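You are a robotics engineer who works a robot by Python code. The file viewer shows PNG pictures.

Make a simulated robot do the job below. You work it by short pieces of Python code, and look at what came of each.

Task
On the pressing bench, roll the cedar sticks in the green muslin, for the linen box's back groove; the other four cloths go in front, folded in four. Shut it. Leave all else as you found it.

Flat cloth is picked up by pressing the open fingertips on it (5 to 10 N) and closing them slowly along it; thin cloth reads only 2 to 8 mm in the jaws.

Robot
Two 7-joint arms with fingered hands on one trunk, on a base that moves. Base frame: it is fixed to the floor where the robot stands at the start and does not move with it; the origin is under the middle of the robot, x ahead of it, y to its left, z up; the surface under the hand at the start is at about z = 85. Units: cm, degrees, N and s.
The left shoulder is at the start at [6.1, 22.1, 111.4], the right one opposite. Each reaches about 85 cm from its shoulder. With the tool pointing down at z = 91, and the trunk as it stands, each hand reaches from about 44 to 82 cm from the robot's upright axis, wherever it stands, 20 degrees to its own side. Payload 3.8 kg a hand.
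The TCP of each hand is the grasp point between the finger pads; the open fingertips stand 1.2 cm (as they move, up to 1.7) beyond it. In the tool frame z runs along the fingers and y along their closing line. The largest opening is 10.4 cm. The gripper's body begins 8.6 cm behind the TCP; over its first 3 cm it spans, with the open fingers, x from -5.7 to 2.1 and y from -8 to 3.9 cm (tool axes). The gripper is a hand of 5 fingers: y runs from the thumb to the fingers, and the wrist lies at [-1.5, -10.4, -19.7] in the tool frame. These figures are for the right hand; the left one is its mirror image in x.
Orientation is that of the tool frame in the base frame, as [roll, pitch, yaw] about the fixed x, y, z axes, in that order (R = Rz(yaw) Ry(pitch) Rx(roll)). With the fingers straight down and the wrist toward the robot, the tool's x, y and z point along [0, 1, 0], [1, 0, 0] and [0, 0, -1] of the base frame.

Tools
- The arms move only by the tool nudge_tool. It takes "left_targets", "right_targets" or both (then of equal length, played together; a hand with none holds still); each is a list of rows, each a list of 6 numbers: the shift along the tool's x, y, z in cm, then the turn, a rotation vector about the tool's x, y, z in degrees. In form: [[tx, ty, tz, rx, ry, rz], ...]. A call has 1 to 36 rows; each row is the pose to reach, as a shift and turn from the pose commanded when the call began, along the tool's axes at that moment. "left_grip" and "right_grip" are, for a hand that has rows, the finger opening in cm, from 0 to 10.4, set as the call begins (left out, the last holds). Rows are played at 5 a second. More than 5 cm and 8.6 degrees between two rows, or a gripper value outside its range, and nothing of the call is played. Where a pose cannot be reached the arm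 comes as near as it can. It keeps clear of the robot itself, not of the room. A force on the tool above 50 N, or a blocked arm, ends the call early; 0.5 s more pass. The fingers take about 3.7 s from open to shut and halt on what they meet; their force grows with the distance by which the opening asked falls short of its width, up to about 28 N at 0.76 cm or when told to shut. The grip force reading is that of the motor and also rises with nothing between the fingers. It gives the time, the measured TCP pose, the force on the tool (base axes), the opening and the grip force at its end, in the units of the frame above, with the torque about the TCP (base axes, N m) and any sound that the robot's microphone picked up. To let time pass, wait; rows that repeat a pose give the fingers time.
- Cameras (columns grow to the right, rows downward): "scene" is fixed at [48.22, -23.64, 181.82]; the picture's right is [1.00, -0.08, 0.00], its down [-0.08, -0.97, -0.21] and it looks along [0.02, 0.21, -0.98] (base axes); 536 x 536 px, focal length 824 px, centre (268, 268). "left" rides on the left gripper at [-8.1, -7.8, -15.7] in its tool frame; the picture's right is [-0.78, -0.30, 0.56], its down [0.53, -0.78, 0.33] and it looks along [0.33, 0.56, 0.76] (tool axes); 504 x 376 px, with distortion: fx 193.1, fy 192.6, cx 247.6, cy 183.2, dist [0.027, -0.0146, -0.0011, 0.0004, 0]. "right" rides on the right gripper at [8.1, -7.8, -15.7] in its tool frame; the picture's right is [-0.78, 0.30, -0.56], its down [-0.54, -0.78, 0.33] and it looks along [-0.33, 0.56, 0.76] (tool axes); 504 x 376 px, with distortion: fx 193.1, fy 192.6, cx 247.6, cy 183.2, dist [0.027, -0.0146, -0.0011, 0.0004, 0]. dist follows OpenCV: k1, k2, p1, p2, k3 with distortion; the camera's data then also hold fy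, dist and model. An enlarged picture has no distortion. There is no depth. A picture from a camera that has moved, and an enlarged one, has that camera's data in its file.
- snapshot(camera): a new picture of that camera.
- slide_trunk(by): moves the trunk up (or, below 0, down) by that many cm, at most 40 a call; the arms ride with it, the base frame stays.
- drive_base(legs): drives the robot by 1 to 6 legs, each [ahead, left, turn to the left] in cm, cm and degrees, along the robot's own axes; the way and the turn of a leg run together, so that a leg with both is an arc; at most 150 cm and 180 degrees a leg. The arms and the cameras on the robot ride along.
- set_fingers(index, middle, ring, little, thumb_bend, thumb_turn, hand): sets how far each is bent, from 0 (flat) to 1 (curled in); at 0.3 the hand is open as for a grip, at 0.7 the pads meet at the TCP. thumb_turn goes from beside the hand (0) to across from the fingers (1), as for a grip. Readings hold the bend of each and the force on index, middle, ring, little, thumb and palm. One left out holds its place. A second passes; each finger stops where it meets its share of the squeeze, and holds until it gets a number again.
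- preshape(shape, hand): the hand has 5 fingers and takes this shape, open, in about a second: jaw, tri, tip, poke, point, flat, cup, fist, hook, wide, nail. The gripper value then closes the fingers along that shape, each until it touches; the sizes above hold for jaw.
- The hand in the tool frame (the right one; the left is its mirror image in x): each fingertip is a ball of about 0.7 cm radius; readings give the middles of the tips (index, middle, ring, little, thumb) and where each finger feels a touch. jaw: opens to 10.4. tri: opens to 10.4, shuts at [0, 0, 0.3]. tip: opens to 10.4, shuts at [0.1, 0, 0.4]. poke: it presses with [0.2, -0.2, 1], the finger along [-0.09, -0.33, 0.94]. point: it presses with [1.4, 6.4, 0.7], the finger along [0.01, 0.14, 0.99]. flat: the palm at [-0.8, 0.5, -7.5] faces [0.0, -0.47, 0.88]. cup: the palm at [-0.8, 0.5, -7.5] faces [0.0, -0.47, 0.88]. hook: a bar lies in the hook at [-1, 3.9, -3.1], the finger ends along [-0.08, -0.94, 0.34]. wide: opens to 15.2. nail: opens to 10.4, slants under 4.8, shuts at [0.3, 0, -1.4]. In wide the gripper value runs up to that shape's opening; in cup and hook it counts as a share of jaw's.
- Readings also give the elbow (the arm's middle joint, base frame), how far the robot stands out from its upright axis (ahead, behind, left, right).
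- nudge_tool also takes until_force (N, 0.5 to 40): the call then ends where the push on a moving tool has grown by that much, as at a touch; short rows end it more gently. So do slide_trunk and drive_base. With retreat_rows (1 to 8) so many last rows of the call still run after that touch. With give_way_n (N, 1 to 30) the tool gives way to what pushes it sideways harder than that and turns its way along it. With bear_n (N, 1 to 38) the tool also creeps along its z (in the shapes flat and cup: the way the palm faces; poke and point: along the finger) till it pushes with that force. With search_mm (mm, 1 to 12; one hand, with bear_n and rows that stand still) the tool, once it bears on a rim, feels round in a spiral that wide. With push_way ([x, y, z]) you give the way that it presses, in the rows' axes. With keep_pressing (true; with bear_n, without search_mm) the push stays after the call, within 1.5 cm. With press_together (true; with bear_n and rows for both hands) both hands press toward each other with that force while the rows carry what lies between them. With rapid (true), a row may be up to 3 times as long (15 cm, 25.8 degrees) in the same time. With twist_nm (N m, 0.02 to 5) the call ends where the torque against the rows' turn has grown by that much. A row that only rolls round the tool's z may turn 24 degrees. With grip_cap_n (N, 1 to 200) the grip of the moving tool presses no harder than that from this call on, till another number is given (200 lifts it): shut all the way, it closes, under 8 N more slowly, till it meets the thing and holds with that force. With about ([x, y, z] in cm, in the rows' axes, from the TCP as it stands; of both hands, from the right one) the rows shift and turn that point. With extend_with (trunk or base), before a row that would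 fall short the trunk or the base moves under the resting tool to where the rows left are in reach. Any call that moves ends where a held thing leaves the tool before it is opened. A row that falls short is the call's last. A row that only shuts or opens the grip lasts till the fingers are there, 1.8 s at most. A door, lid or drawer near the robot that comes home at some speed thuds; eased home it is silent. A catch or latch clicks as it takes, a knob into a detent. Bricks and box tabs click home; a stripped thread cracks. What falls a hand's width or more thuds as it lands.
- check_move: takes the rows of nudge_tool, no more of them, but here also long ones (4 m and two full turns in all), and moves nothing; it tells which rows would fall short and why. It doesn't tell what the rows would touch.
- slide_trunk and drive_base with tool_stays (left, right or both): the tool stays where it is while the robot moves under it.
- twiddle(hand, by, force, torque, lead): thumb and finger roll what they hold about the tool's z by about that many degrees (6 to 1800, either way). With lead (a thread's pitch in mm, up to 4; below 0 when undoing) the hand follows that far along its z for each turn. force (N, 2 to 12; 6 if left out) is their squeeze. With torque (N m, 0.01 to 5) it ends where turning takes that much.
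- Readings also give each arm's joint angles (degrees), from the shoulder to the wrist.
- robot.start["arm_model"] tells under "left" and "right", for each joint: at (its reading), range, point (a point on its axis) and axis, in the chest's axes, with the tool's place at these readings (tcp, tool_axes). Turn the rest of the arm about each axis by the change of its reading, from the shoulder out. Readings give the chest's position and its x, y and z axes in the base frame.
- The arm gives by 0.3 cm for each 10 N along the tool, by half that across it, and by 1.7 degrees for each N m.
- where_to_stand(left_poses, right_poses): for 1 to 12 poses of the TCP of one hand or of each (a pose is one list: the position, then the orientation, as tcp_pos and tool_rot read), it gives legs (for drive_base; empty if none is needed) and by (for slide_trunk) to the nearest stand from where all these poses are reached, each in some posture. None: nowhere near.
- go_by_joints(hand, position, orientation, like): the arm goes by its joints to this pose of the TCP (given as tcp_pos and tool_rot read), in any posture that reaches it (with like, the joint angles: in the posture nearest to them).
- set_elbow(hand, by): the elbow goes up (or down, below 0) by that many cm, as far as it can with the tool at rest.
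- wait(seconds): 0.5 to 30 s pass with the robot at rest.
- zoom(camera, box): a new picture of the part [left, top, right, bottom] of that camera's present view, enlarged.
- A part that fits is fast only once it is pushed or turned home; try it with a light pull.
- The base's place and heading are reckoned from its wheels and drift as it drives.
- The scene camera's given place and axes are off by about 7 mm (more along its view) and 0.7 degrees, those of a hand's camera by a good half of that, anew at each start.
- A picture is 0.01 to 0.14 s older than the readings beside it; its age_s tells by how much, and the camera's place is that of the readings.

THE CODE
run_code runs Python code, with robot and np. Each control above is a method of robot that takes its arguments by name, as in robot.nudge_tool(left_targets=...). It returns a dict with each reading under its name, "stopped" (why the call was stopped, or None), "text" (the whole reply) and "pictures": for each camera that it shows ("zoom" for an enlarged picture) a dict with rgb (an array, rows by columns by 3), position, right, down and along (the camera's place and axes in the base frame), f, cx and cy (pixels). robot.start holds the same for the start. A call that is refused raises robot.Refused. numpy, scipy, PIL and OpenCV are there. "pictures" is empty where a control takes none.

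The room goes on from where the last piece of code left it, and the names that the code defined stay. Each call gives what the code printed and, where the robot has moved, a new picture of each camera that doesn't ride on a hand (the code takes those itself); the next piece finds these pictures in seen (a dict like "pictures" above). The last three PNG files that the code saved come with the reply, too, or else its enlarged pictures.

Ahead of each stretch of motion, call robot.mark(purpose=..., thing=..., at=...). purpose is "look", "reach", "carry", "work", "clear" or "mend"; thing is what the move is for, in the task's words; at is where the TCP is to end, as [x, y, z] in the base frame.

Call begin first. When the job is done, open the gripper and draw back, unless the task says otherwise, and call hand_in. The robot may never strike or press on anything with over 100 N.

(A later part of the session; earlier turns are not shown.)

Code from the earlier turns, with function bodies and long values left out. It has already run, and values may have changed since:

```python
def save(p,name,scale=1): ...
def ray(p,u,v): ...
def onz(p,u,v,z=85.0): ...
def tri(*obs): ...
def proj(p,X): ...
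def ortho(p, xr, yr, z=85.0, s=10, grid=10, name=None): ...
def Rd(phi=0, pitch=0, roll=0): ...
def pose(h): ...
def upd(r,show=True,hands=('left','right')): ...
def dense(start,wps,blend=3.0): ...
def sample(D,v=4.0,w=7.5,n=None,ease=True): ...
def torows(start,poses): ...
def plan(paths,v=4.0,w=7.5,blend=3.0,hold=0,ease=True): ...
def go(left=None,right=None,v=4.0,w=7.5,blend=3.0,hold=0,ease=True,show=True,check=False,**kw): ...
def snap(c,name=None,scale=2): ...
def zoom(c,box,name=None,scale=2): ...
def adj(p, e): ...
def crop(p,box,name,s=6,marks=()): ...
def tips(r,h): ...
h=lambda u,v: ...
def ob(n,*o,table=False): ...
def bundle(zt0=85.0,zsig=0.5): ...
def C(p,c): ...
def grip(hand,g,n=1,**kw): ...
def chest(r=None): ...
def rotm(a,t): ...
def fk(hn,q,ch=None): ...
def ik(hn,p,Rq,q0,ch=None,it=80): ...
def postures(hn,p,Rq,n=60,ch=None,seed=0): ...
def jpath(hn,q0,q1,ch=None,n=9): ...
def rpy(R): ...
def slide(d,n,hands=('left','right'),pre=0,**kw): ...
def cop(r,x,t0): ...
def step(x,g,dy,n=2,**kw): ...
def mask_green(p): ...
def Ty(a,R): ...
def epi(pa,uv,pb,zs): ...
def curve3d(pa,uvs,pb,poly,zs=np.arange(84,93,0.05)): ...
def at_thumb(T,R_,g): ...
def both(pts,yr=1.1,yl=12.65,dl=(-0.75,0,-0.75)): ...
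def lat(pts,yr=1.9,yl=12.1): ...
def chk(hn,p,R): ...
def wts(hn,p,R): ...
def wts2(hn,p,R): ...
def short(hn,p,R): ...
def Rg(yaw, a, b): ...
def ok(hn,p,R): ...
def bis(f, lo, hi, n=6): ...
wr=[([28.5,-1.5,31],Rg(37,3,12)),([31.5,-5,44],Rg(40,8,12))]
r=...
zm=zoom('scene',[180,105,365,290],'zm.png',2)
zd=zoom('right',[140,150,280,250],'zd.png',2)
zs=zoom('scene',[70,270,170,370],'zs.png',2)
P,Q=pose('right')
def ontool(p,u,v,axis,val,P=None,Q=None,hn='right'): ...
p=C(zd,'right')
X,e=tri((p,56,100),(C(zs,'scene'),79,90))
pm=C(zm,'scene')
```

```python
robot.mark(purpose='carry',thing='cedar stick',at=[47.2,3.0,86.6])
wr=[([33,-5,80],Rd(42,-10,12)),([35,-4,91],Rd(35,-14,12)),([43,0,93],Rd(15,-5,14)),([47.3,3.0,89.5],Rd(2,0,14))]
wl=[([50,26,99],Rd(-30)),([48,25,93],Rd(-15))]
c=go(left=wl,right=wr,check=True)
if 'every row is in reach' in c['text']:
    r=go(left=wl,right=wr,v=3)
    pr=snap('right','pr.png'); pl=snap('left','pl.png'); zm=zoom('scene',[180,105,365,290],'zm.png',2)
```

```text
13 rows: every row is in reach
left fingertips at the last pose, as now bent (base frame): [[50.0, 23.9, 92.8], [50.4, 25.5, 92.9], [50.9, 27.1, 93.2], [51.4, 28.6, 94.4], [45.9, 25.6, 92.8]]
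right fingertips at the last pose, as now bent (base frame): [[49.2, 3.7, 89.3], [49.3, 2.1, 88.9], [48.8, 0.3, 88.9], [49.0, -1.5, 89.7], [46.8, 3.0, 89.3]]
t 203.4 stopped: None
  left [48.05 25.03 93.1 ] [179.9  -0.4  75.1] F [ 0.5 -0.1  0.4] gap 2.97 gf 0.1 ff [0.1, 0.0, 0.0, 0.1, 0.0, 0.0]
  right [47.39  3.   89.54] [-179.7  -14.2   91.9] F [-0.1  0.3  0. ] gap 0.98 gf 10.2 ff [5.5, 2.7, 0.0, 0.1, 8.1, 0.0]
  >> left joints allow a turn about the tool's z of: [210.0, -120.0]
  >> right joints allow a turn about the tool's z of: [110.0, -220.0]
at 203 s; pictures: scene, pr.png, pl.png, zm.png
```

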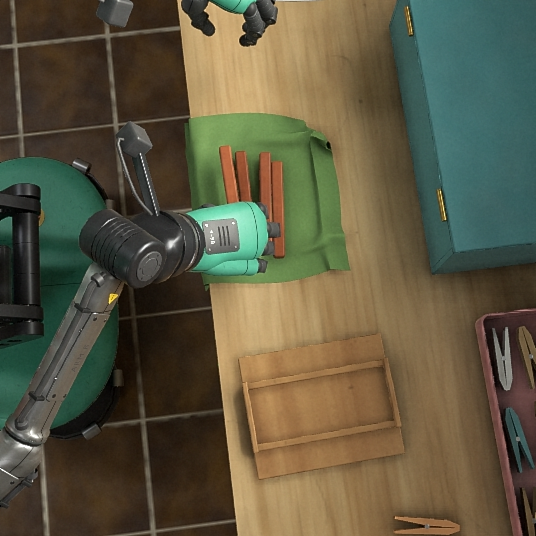

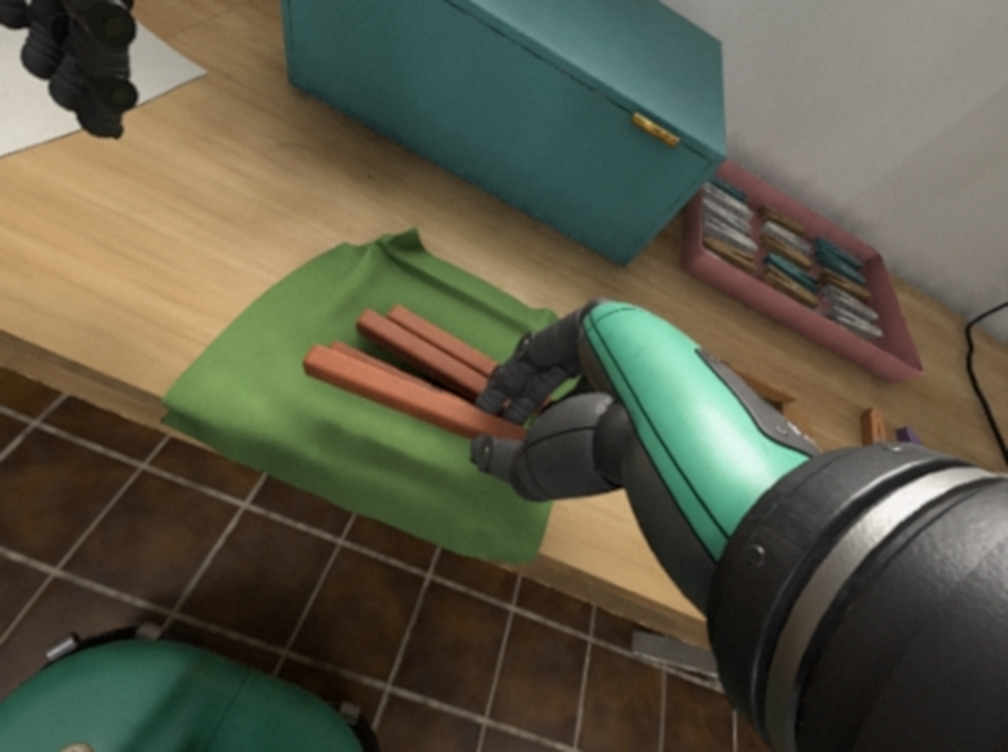

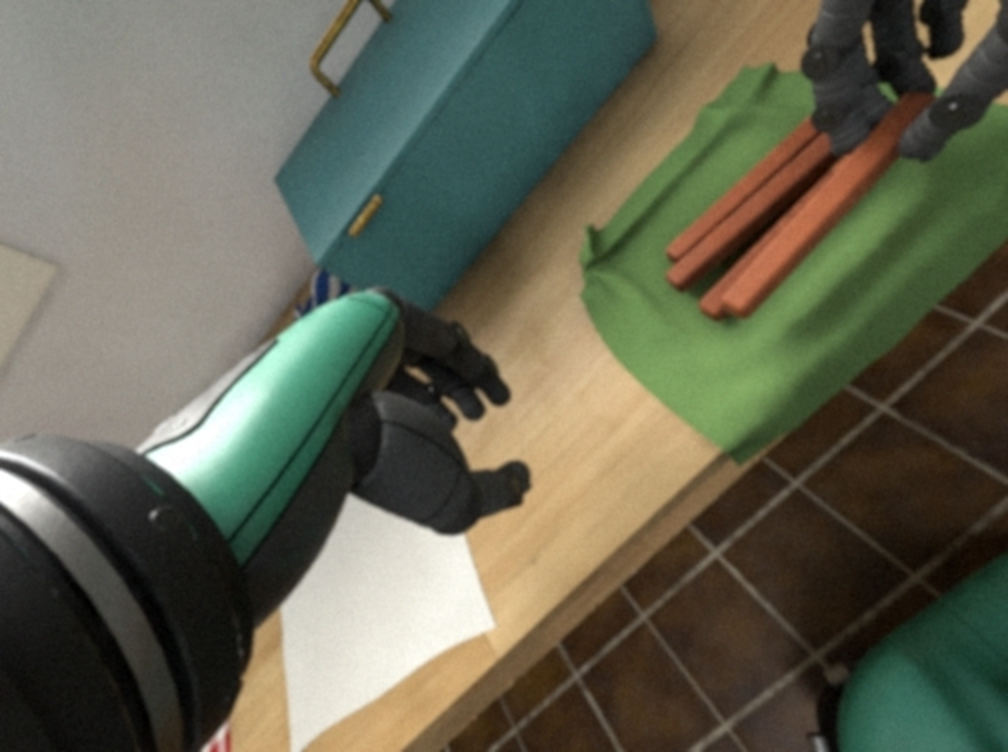

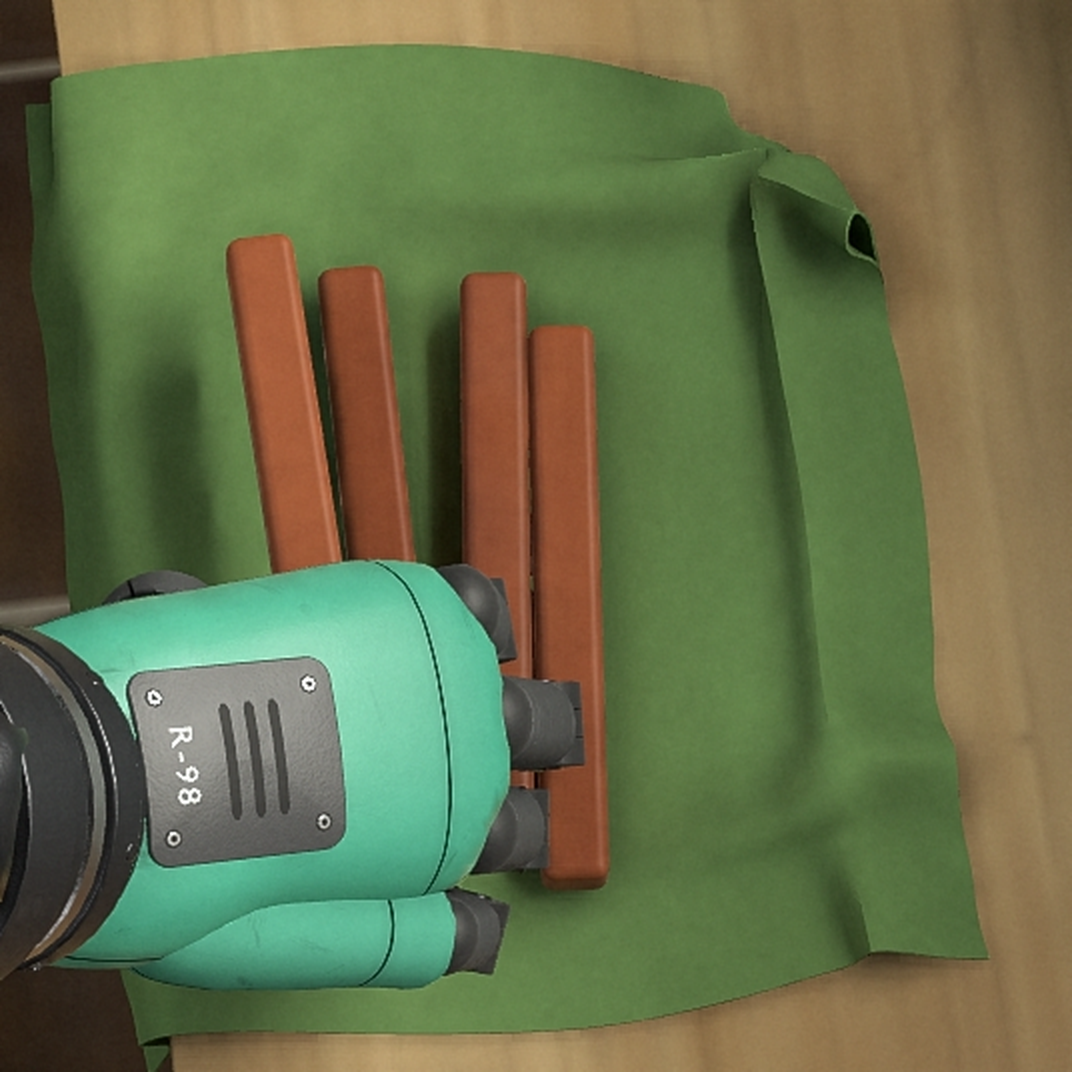

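```python
zl=zoom('left',[320,30,490,170],'zl.png',2)
zr=zoom('right',[140,135,290,240],'zr.png',2)
```

```text
at 203 s; pictures: zl.png, zr.png
```

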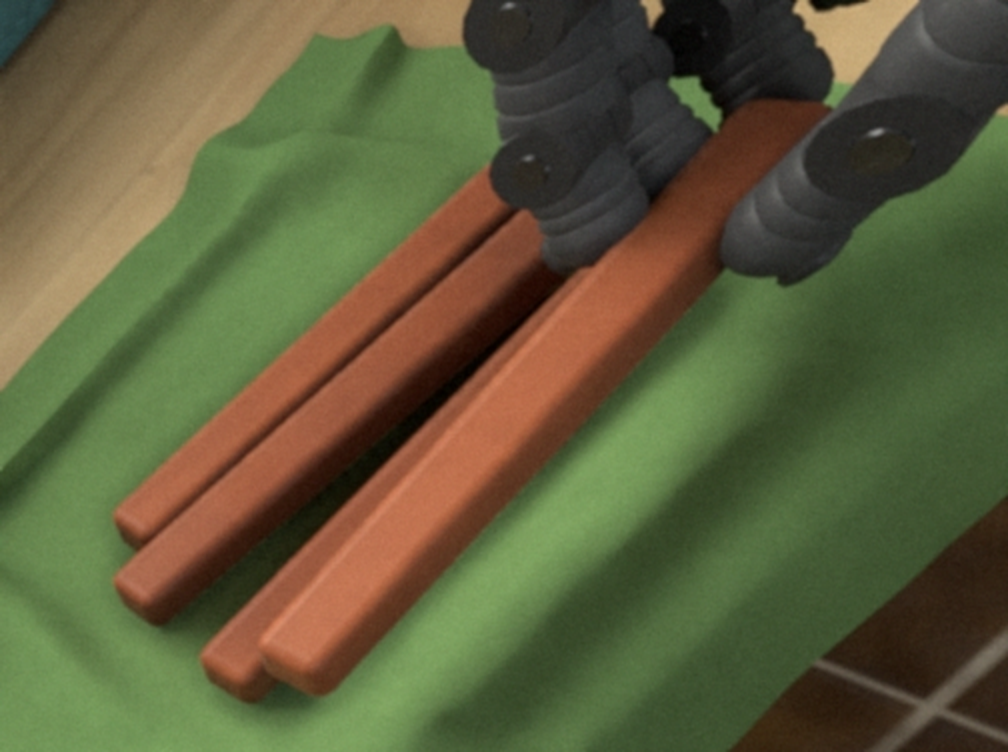

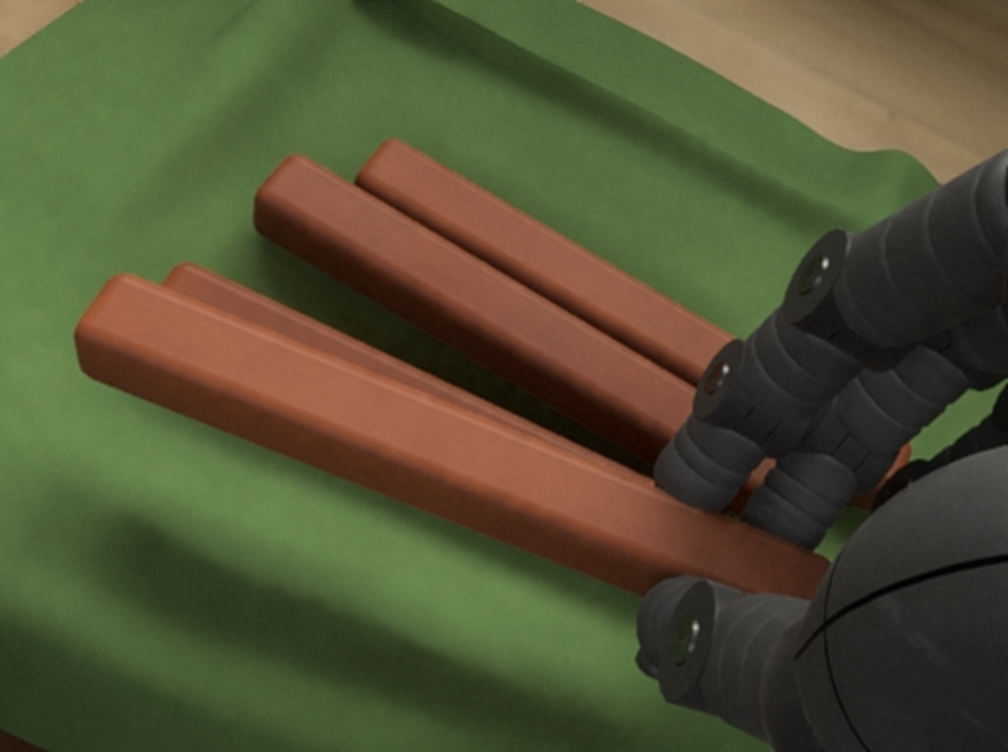

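```python
pL=C(zl,'left'); pR=C(zr,'right'); pm=C(zm,'scene')
def T3(l,r_,s): 
    obs=[]
    if l: obs.append((pL,l[0]/2,l[1]/2))
    if r_: obs.append((pR,r_[0]/2,r_[1]/2))
    if s: obs.append((pm,s[0]/2,s[1]/2))
    return tri(*obs)
print('D free',T3((290,658),(100,303),(258,238)),T3((290,658),None,(258,238)),T3(None,(100,303),(258,238)))
print('B',T3((228,672),None,(350,270)))
print('A',T3((137,590),(278,177),(493,276)),T3((137,590),None,(493,276)),T3(None,(278,177),(493,276)))
print('C',T3((132,523),(377,160),(561,329)),T3((132,523),None,(561,329)),T3(None,(377,160),(561,329)))
P,Q=pose('right')
for z in (89.2,89.5,89.8,90.1): print(z,onz(pL,790/2,103/2,z).round(2),onz(pR,700/2,545/2,z).round(2),onz(pm,305/2,565/2,z).round(2))
print([ (P+Q.apply(t)).round(2) for t in r['right_touch'] if t])
```

```text
D free (array([47.1 , 12.63, 88.77]), [0.4, 0.34, 0.06]) (array([46.98, 12.64, 88.48]), [0.21, 0.21]) (array([47.17, 12.43, 89.44]), [0.04, 0.04])
B (array([48.82, 12.76, 85.88]), [0.25, 0.25])
A (array([51.9 , 12.35, 86.29]), [0.41, 0.3, 0.12]) (array([51.84, 12.35, 85.98]), [0.24, 0.24]) (array([52.  , 12.29, 86.68]), [0.04, 0.04])
C (array([53.25, 11.08, 86.3 ]), [0.35, 0.27, 0.09]) (array([53.2 , 11.07, 86.02]), [0.2, 0.2]) (array([53.33, 11.04, 86.62]), [0.05, 0.05])
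89.2 [47.62  0.9  89.2 ] [48.14  3.25 89.2 ] [47.63  5.44 89.2 ]
89.5 [47.48  1.18 89.5 ] [48.   3.3 89.5] [47.63  5.34 89.5 ]
89.8 [47.34  1.45 89.8 ] [47.85  3.36 89.8 ] [47.63  5.25 89.8 ]
90.1 [47.2   1.73 90.1 ] [47.71  3.42 90.1 ] [47.63  5.16 90.1 ]
[array([48.64,  3.75, 89.3 ]), array([48.7 ,  2.07, 88.93]), array([47.28,  2.97, 89.28])]
at 203 s; pictures: none, as the robot has not moved
```

```python
robot.mark(purpose='carry',thing='cedar stick',at=[52.4,2.05,87.8])
RD=Rd(-5.2,0,15.5)
r=go(right=[([51.5,2.2,89.3],Rd(-4,0,15.3)),([52.38,2.05,88.3],RD)],v=2)
zm=zoom('scene',[215,135,325,275],'zm.png',2)
zl=zoom('left',[310,20,480,160],'zl.png',2)
zr=zoom('right',[140,135,290,240],'zr.png',2)
```

```text
t 204.6 stopped: None
  right [52.41  2.01 88.29] [179.8 -15.3  84.9] F [0.  0.2 0.1] gap 0.98 gf 9.8 ff [5.6, 2.7, 0.0, 0.1, 8.1, 0.0]
  >> right joints allow a turn about the tool's z of: [60.0, -210.0]
at 205 s; pictures: scene, zm.png, zl.png, zr.png
```

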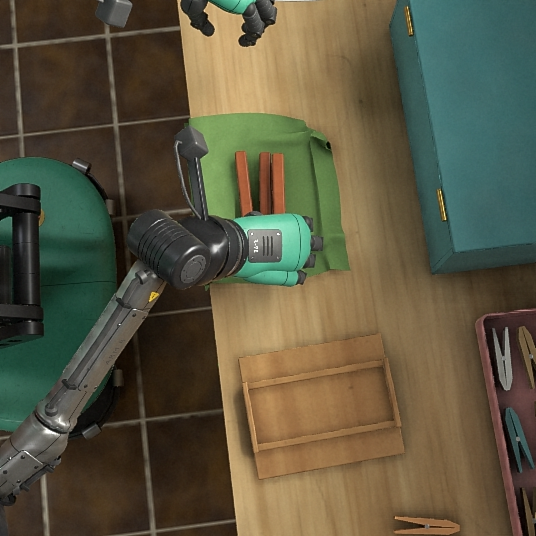

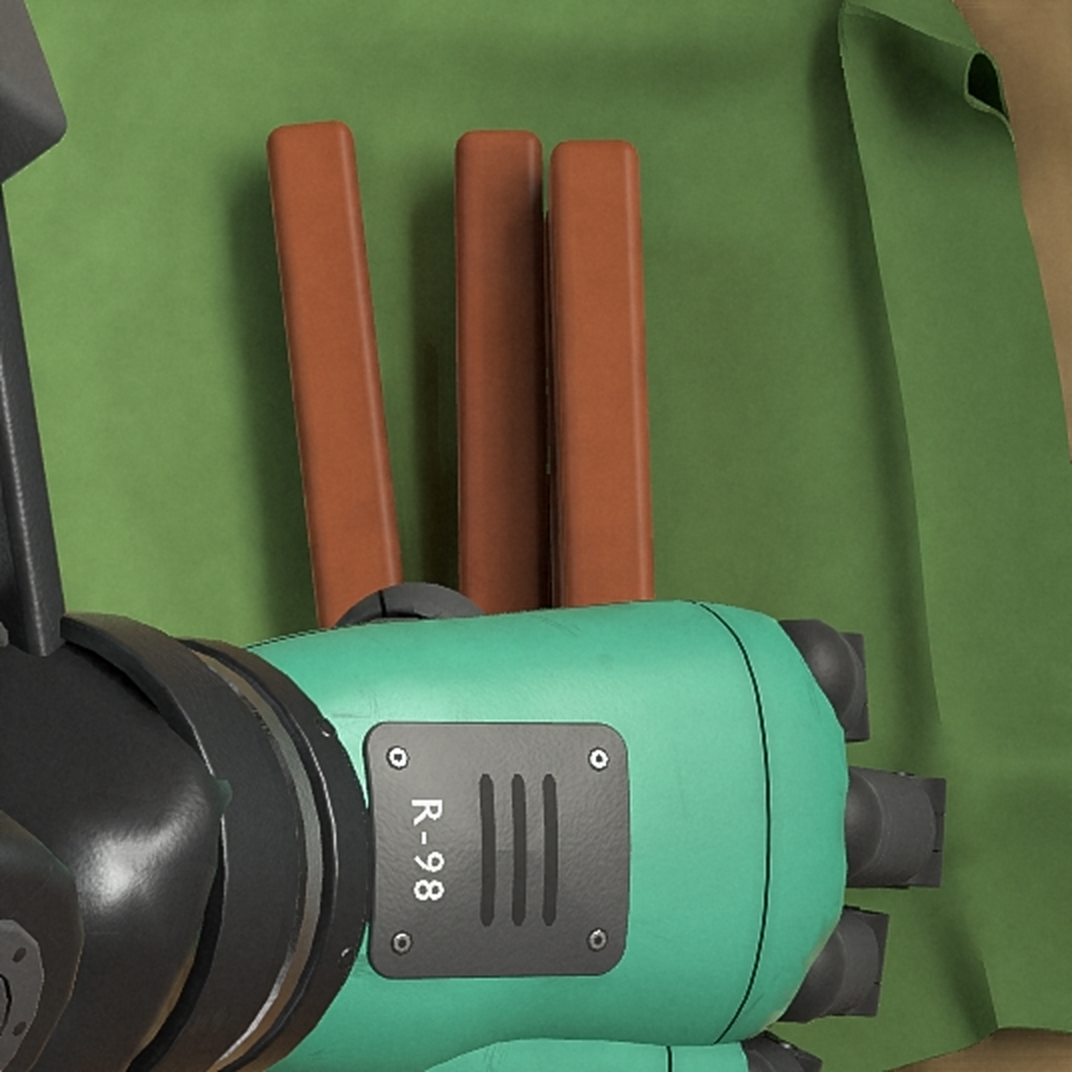

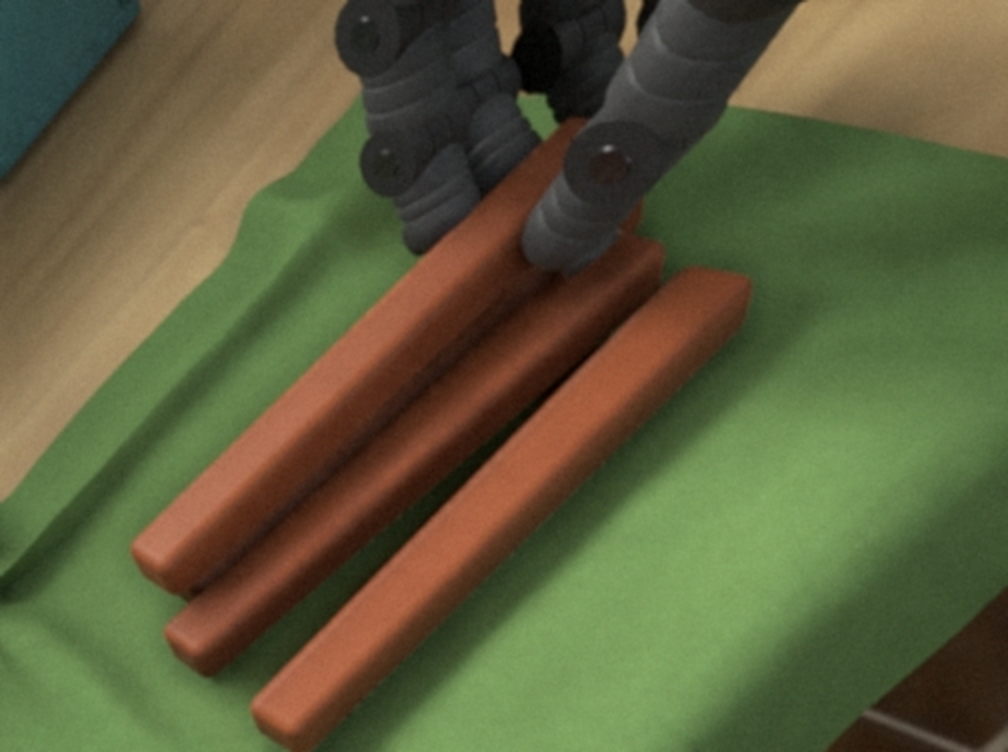

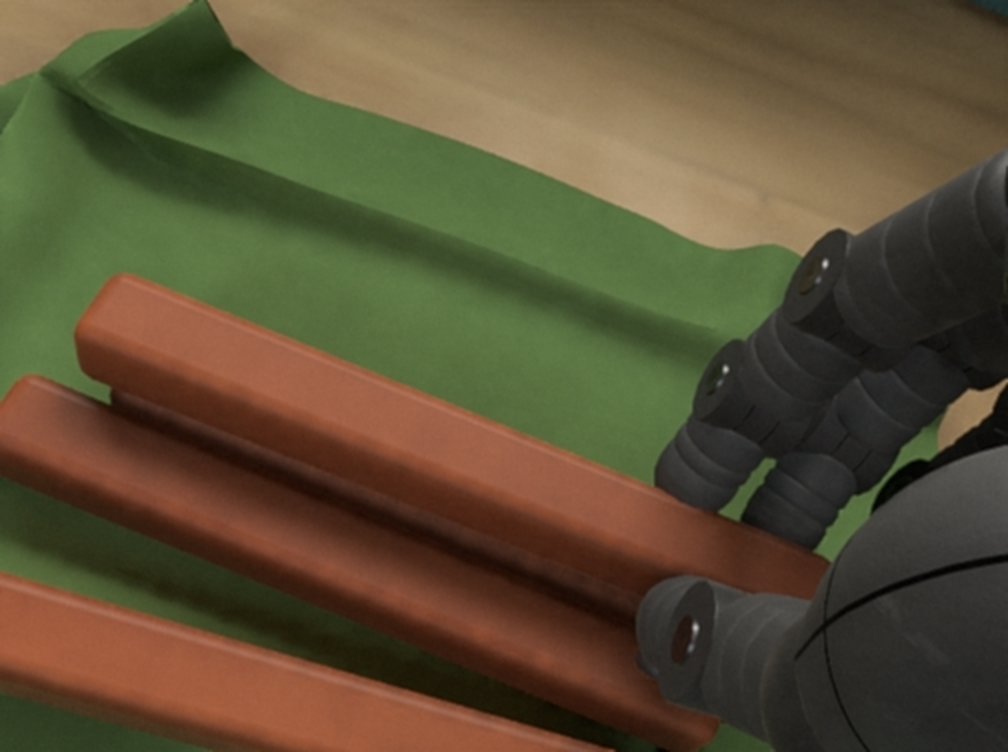

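```python
r=slide([-0.05,0,-0.5],4,hands=('right',),until_force=1.0)
print(r['right_touch'] if 'right_touch' in r else None)
zr=zoom('right',[140,135,290,240],'zr.png',2)
zl=zoom('left',[310,20,480,160],'zl.png',2)
```

```text
t 205.6 stopped: stopped in row 3 (right hand): the force on the tool changed by as much as was asked; the commanded pose now lies on the row's line, as far along as the tool got
  right [52.41  2.01 88.15] [179.7 -15.3  85. ] F [0.1 0.2 1. ] gap 0.98 gf 9.9 ff [5.5, 2.5, 0.8, 0.0, 8.2, 0.0]
  >> right joints allow a turn about the tool's z of: [60.0, -210.0]
  >> stopped in row 3 (right hand): the force on the tool changed by as much as was asked; the commanded pose now lies on the row's line, as far along as the tool got
   torque right [-0.07, -0.01, -0.02] [[0.57, 1.3, 0.47], [-1.1, 1.34, 0.41], [-2.71, 1.1, 0.78], None, [-0.2, -0.08, 0.36]]
[[0.57, 1.3, 0.47], [-1.1, 1.34, 0.41], [-2.71, 1.1, 0.78], None, [-0.2, -0.08, 0.36]]
at 206 s; pictures: scene, zr.png, zl.png
```

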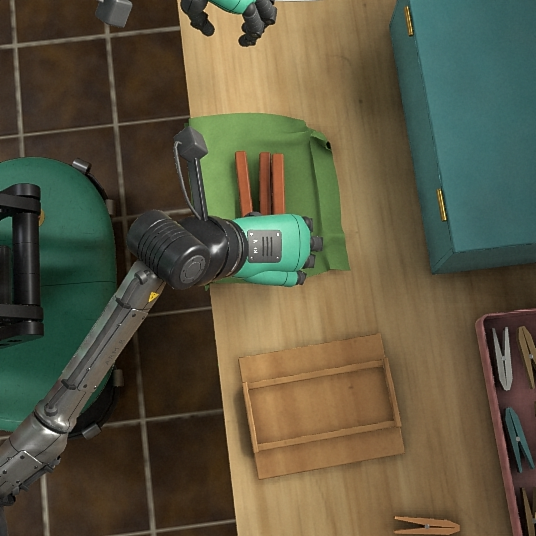

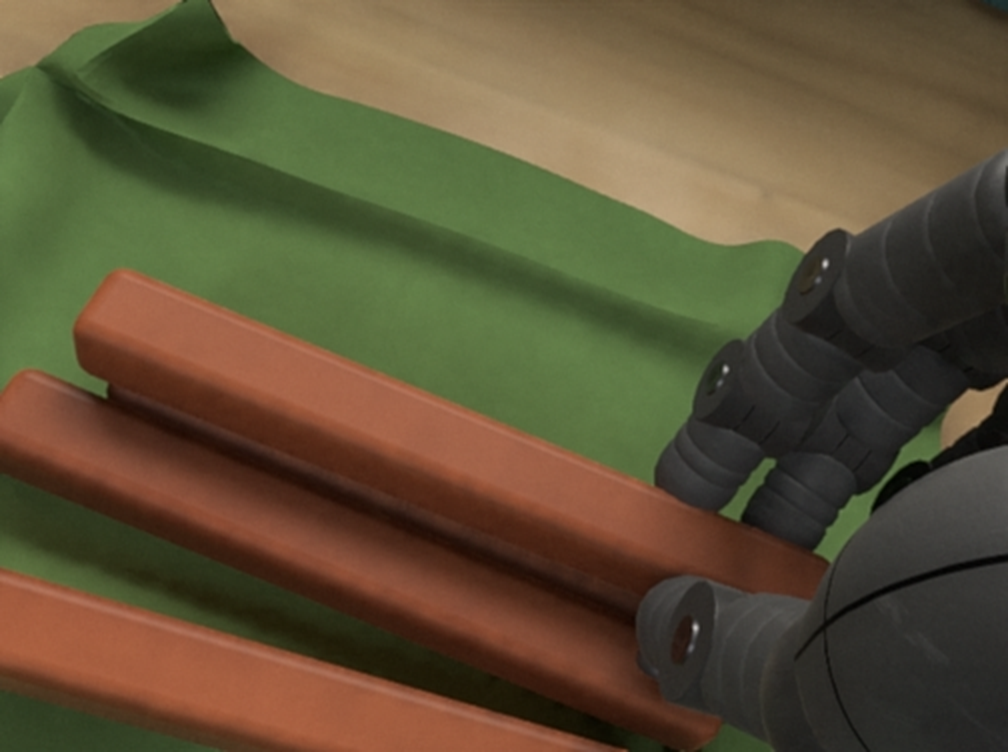

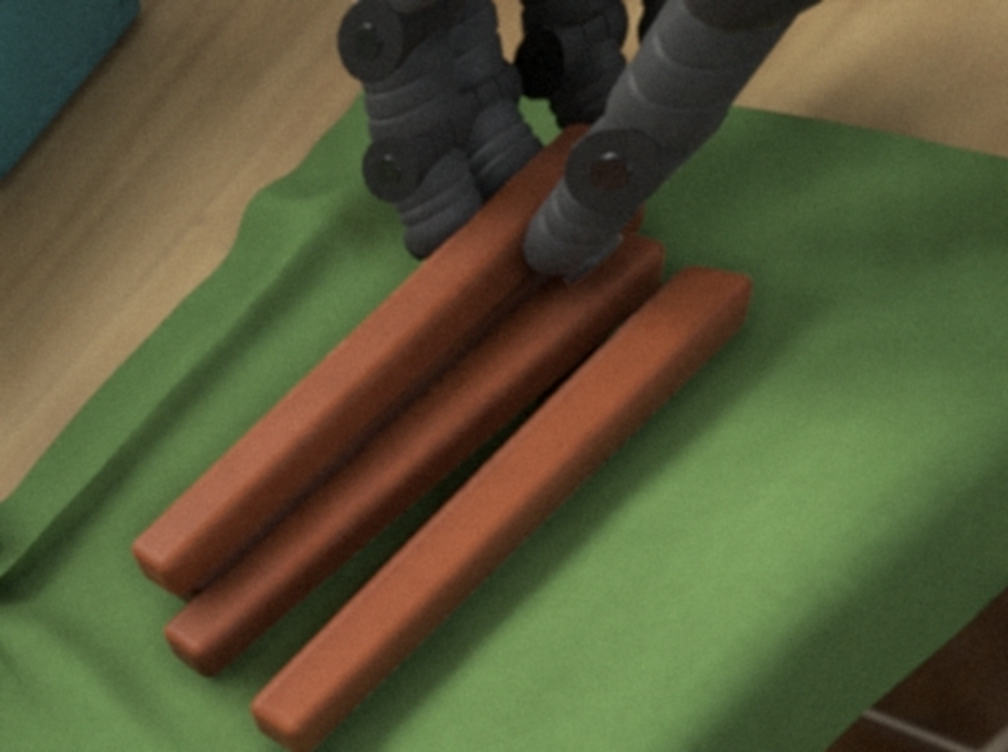

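```python
robot.mark(purpose='clear',thing='cedar stick',at=[54,-10,95])
P,Q=pose('right')
r=slide([0,0,0.12],1,hands=('right',))
r=grip('right',2.9,1)
zr=zoom('right',[140,135,290,240],'zr.png',2)
zm=zoom('scene',[215,135,325,275],'zm.png',2)
```

```text
t 206.3 stopped: None
  right [52.4   1.99 88.32] [179.8 -15.3  84.9] F [-0.1  0.3  0.1] gap 0.98 gf 10.1 ff [5.6, 2.6, 0.1, 0.1, 8.3, 0.0]
  >> right joints allow a turn about the tool's z of: [60.0, -210.0]
   torque right [-0.04, -0.01, -0.02] [[0.61, 1.3, 0.41], [-1.09, 1.27, 0.39], None, None, [-0.14, -0.08, 0.3]]
t 207.8 stopped: None
  right [52.41  1.99 88.3 ] [179.8 -15.3  84.9] F [0.  0.2 0.2] gap 2.86 gf 0.1 ff [0.0, 0.0, 0.1, 0.0, 0.0, 0.0]
  >> right joints allow a turn about the tool's z of: [60.0, -210.0]
at 208 s; pictures: scene, zr.png, zm.png
```

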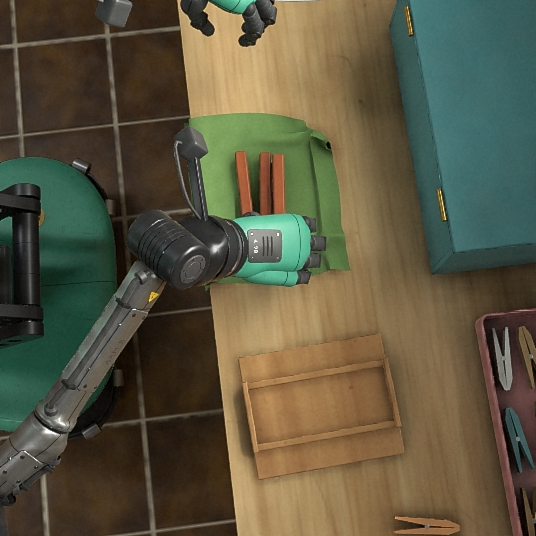

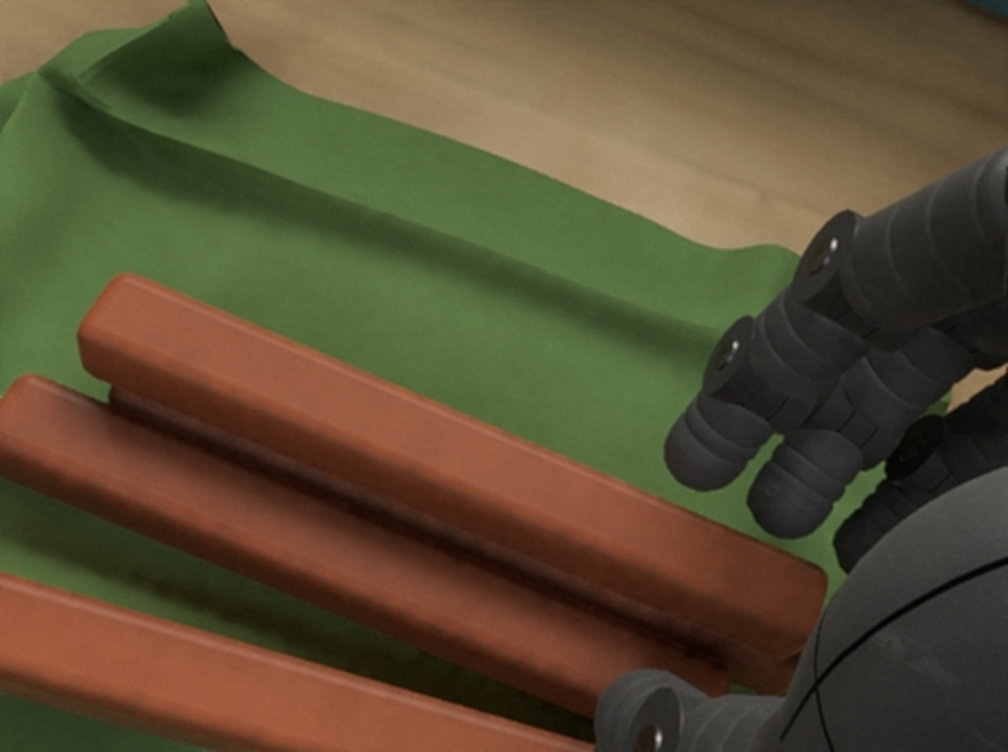

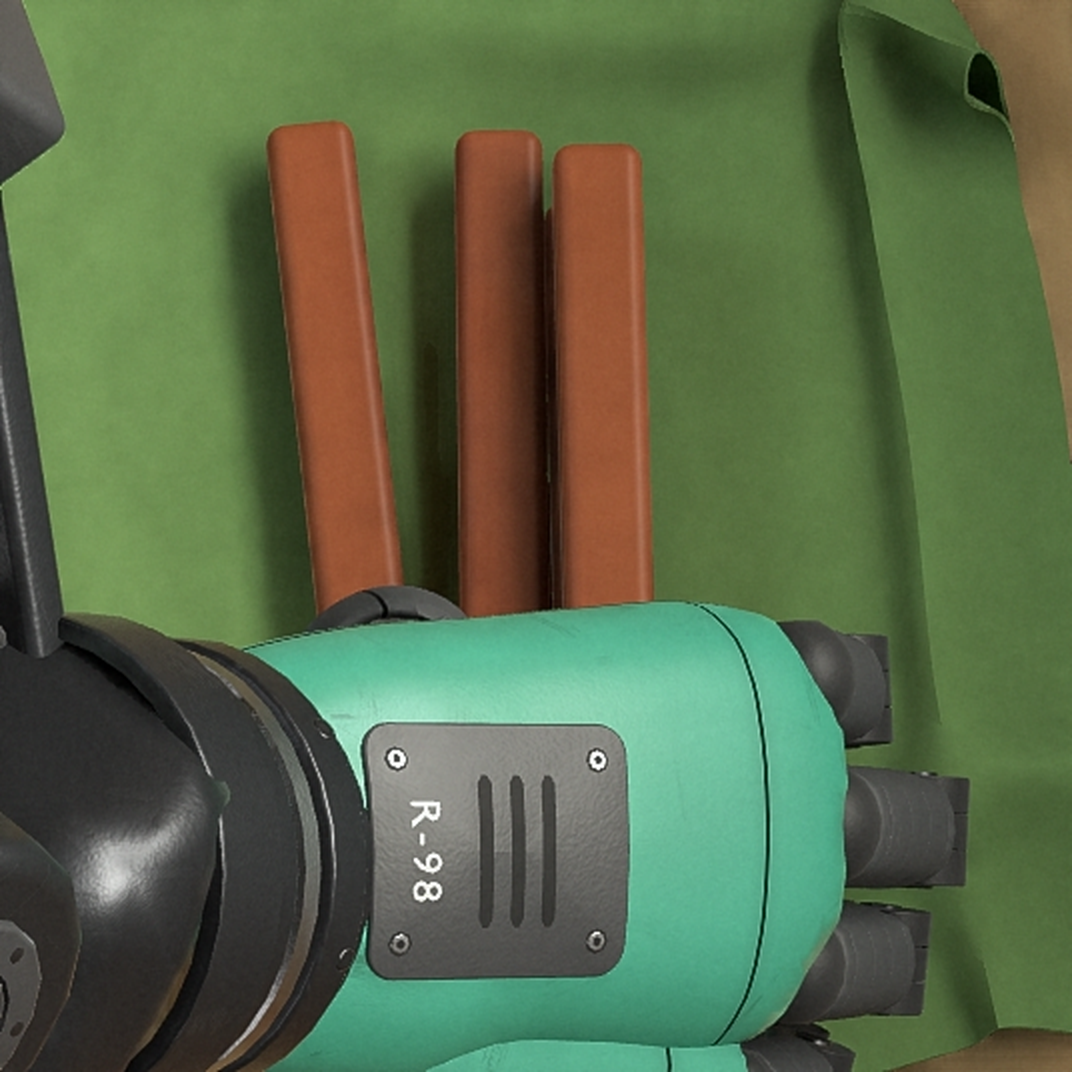

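```python
robot.mark(purpose='reach',thing='cedar stick',at=[48.0,11.2,86.05])
wr=[([52.4,1.5,91],Rd(-3,0,13)),([55,-6,95],Rd(25,0,5)),([58,-11,96],Rd(55))]
wl=[([48,24,92],Rd(-12)),([47.9,19,89],Rd(-3)),([47.8,15.0,87.0],Rd(0))]
c=go(left=wl,right=wr,check=True)
if 'every row is in reach' in c['text']:
    r=go(left=wl,right=wr,v=3,left_grip=2.4)
    pl=snap('left','pl.png'); zl=zoom('left',[210,120,370,270],'zl.png',2); zm=zoom('scene',[200,95,340,275],'zm.png',2)
```

```text
10 rows: every row is in reach
left fingertips at the last pose, as now bent (base frame): [[50.0, 14.4, 86.6], [50.0, 16.1, 86.7], [50.1, 17.8, 87.0], [50.2, 19.3, 88.2], [45.6, 15.0, 86.7]]
right fingertips at the last pose, as now bent (base frame): [[58.8, -8.9, 95.6], [60.2, -9.8, 95.6], [61.5, -10.8, 96.0], [62.9, -11.5, 97.2], [56.7, -12.8, 95.7]]
t 210.2 stopped: None
  left [47.85 14.97 87.  ] [-180.    0.   90.] F [-0.1 -0.1  0.1] gap 2.24 gf 0.1 ff [0.0, 0.0, 0.1, 0.0, 0.0, 0.0]
  right [ 57.99 -10.94  95.96] [180.   -0.3 144.9] F [-0.1  0.2  0.3] gap 2.83 gf 0.1 ff [0.0, 0.0, 0.1, 0.1, 0.0, 0.0]
  >> left joints allow a turn about the tool's z of: [220.0, -110.0]
  >> right joints allow a turn about the tool's z of: [190.0, -70.0]
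at 210 s; pictures: scene, pl.png, zl.png, zm.png
```

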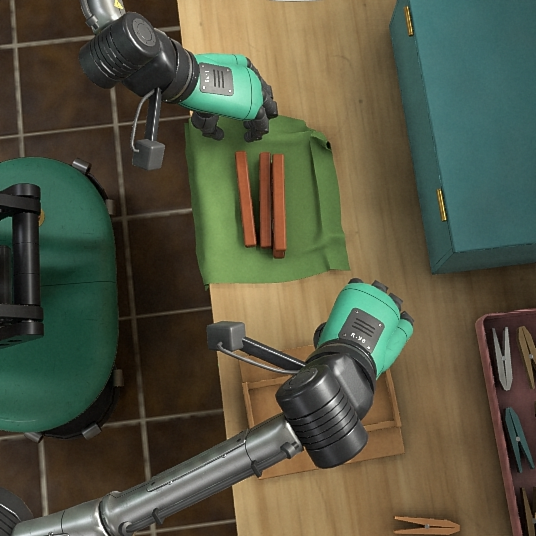

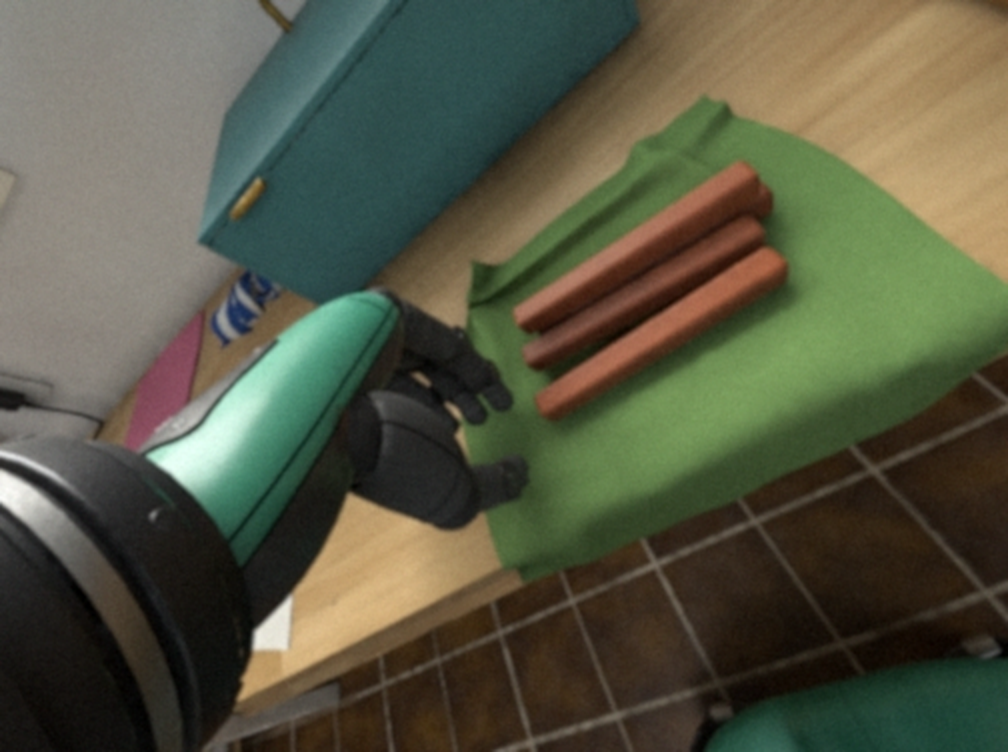

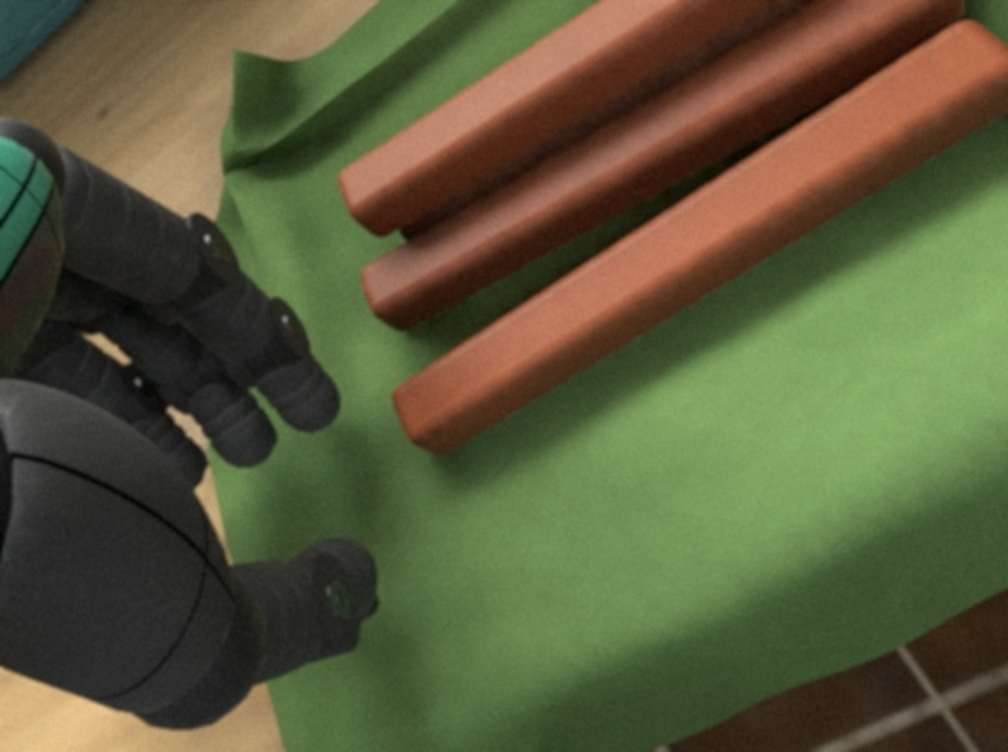

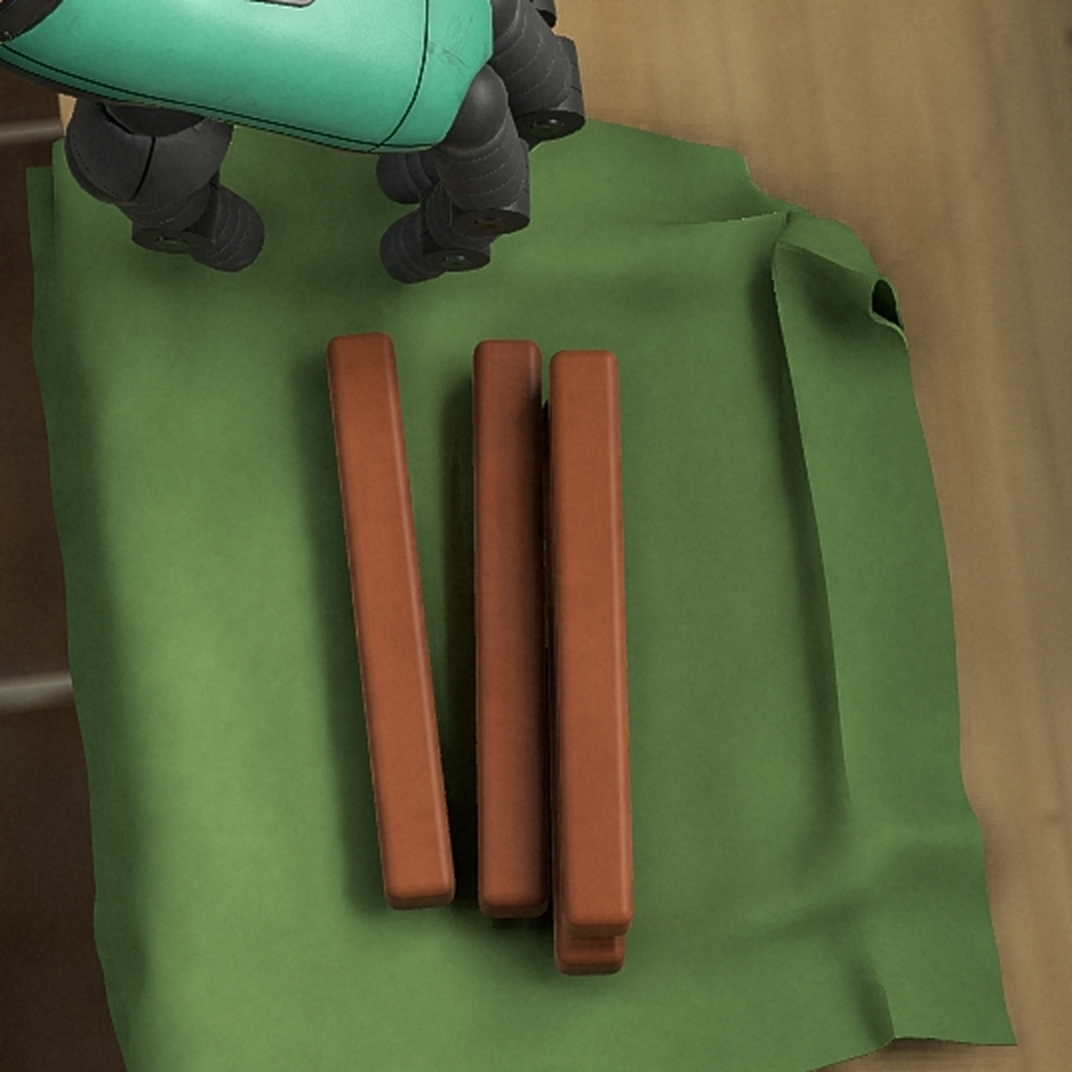

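```python
r=go(left=[([47.72,14.2,86.15],Rd(0)),([47.62,11.15,86.1],Rd(0))],v=1.0,blend=0.5)
zm=zoom('scene',[200,95,340,275],'zm.png',2)
r=upd(robot.nudge_tool(left_targets=[[0,0.12*i,0,0,0,0] for i in range(1,4)],left_grip=0,grip_cap_n=9),True,('left',))
print(r['left_fingertips'],r.get('left_touch'))
zl=zoom('left',[210,100,390,270],'zl.png',2)
zr=zoom('right',[60,60,280,240],'zr.png',2)
```

```text
t 211.6 stopped: None
  left [47.59 11.16 86.12] [-180.    0.   90.] F [0.4 0.2 0.4] gap 2.24 gf 0.1 ff [0.0, 0.2, 0.0, 0.0, 0.0, 0.0]
  >> left joints allow a turn about the tool's z of: [220.0, -110.0]
t 212.7 stopped: None
  left [47.92 11.15 86.07] [-180.     0.    89.9] F [ 0.3 -0.2  1.5] gap 0.95 gf 8.5 ff [3.2, 0.9, 0.0, 0.0, 4.0, 0.0]
  >> left joints allow a turn about the tool's z of: [220.0, -110.0]
[[-0.54, 1.11, 0.45], [1.19, 1.15, 0.31], [2.71, 0.63, -0.02], [4.18, 0.66, -1.23], [0.02, -1.47, 0.37]] [[-0.76, 0.58, 0.38], [1.04, 0.47, 0.36], None, None, [0.04, -0.85, 0.35]]
at 213 s; pictures: scene, zm.png, zl.png, zr.png
```

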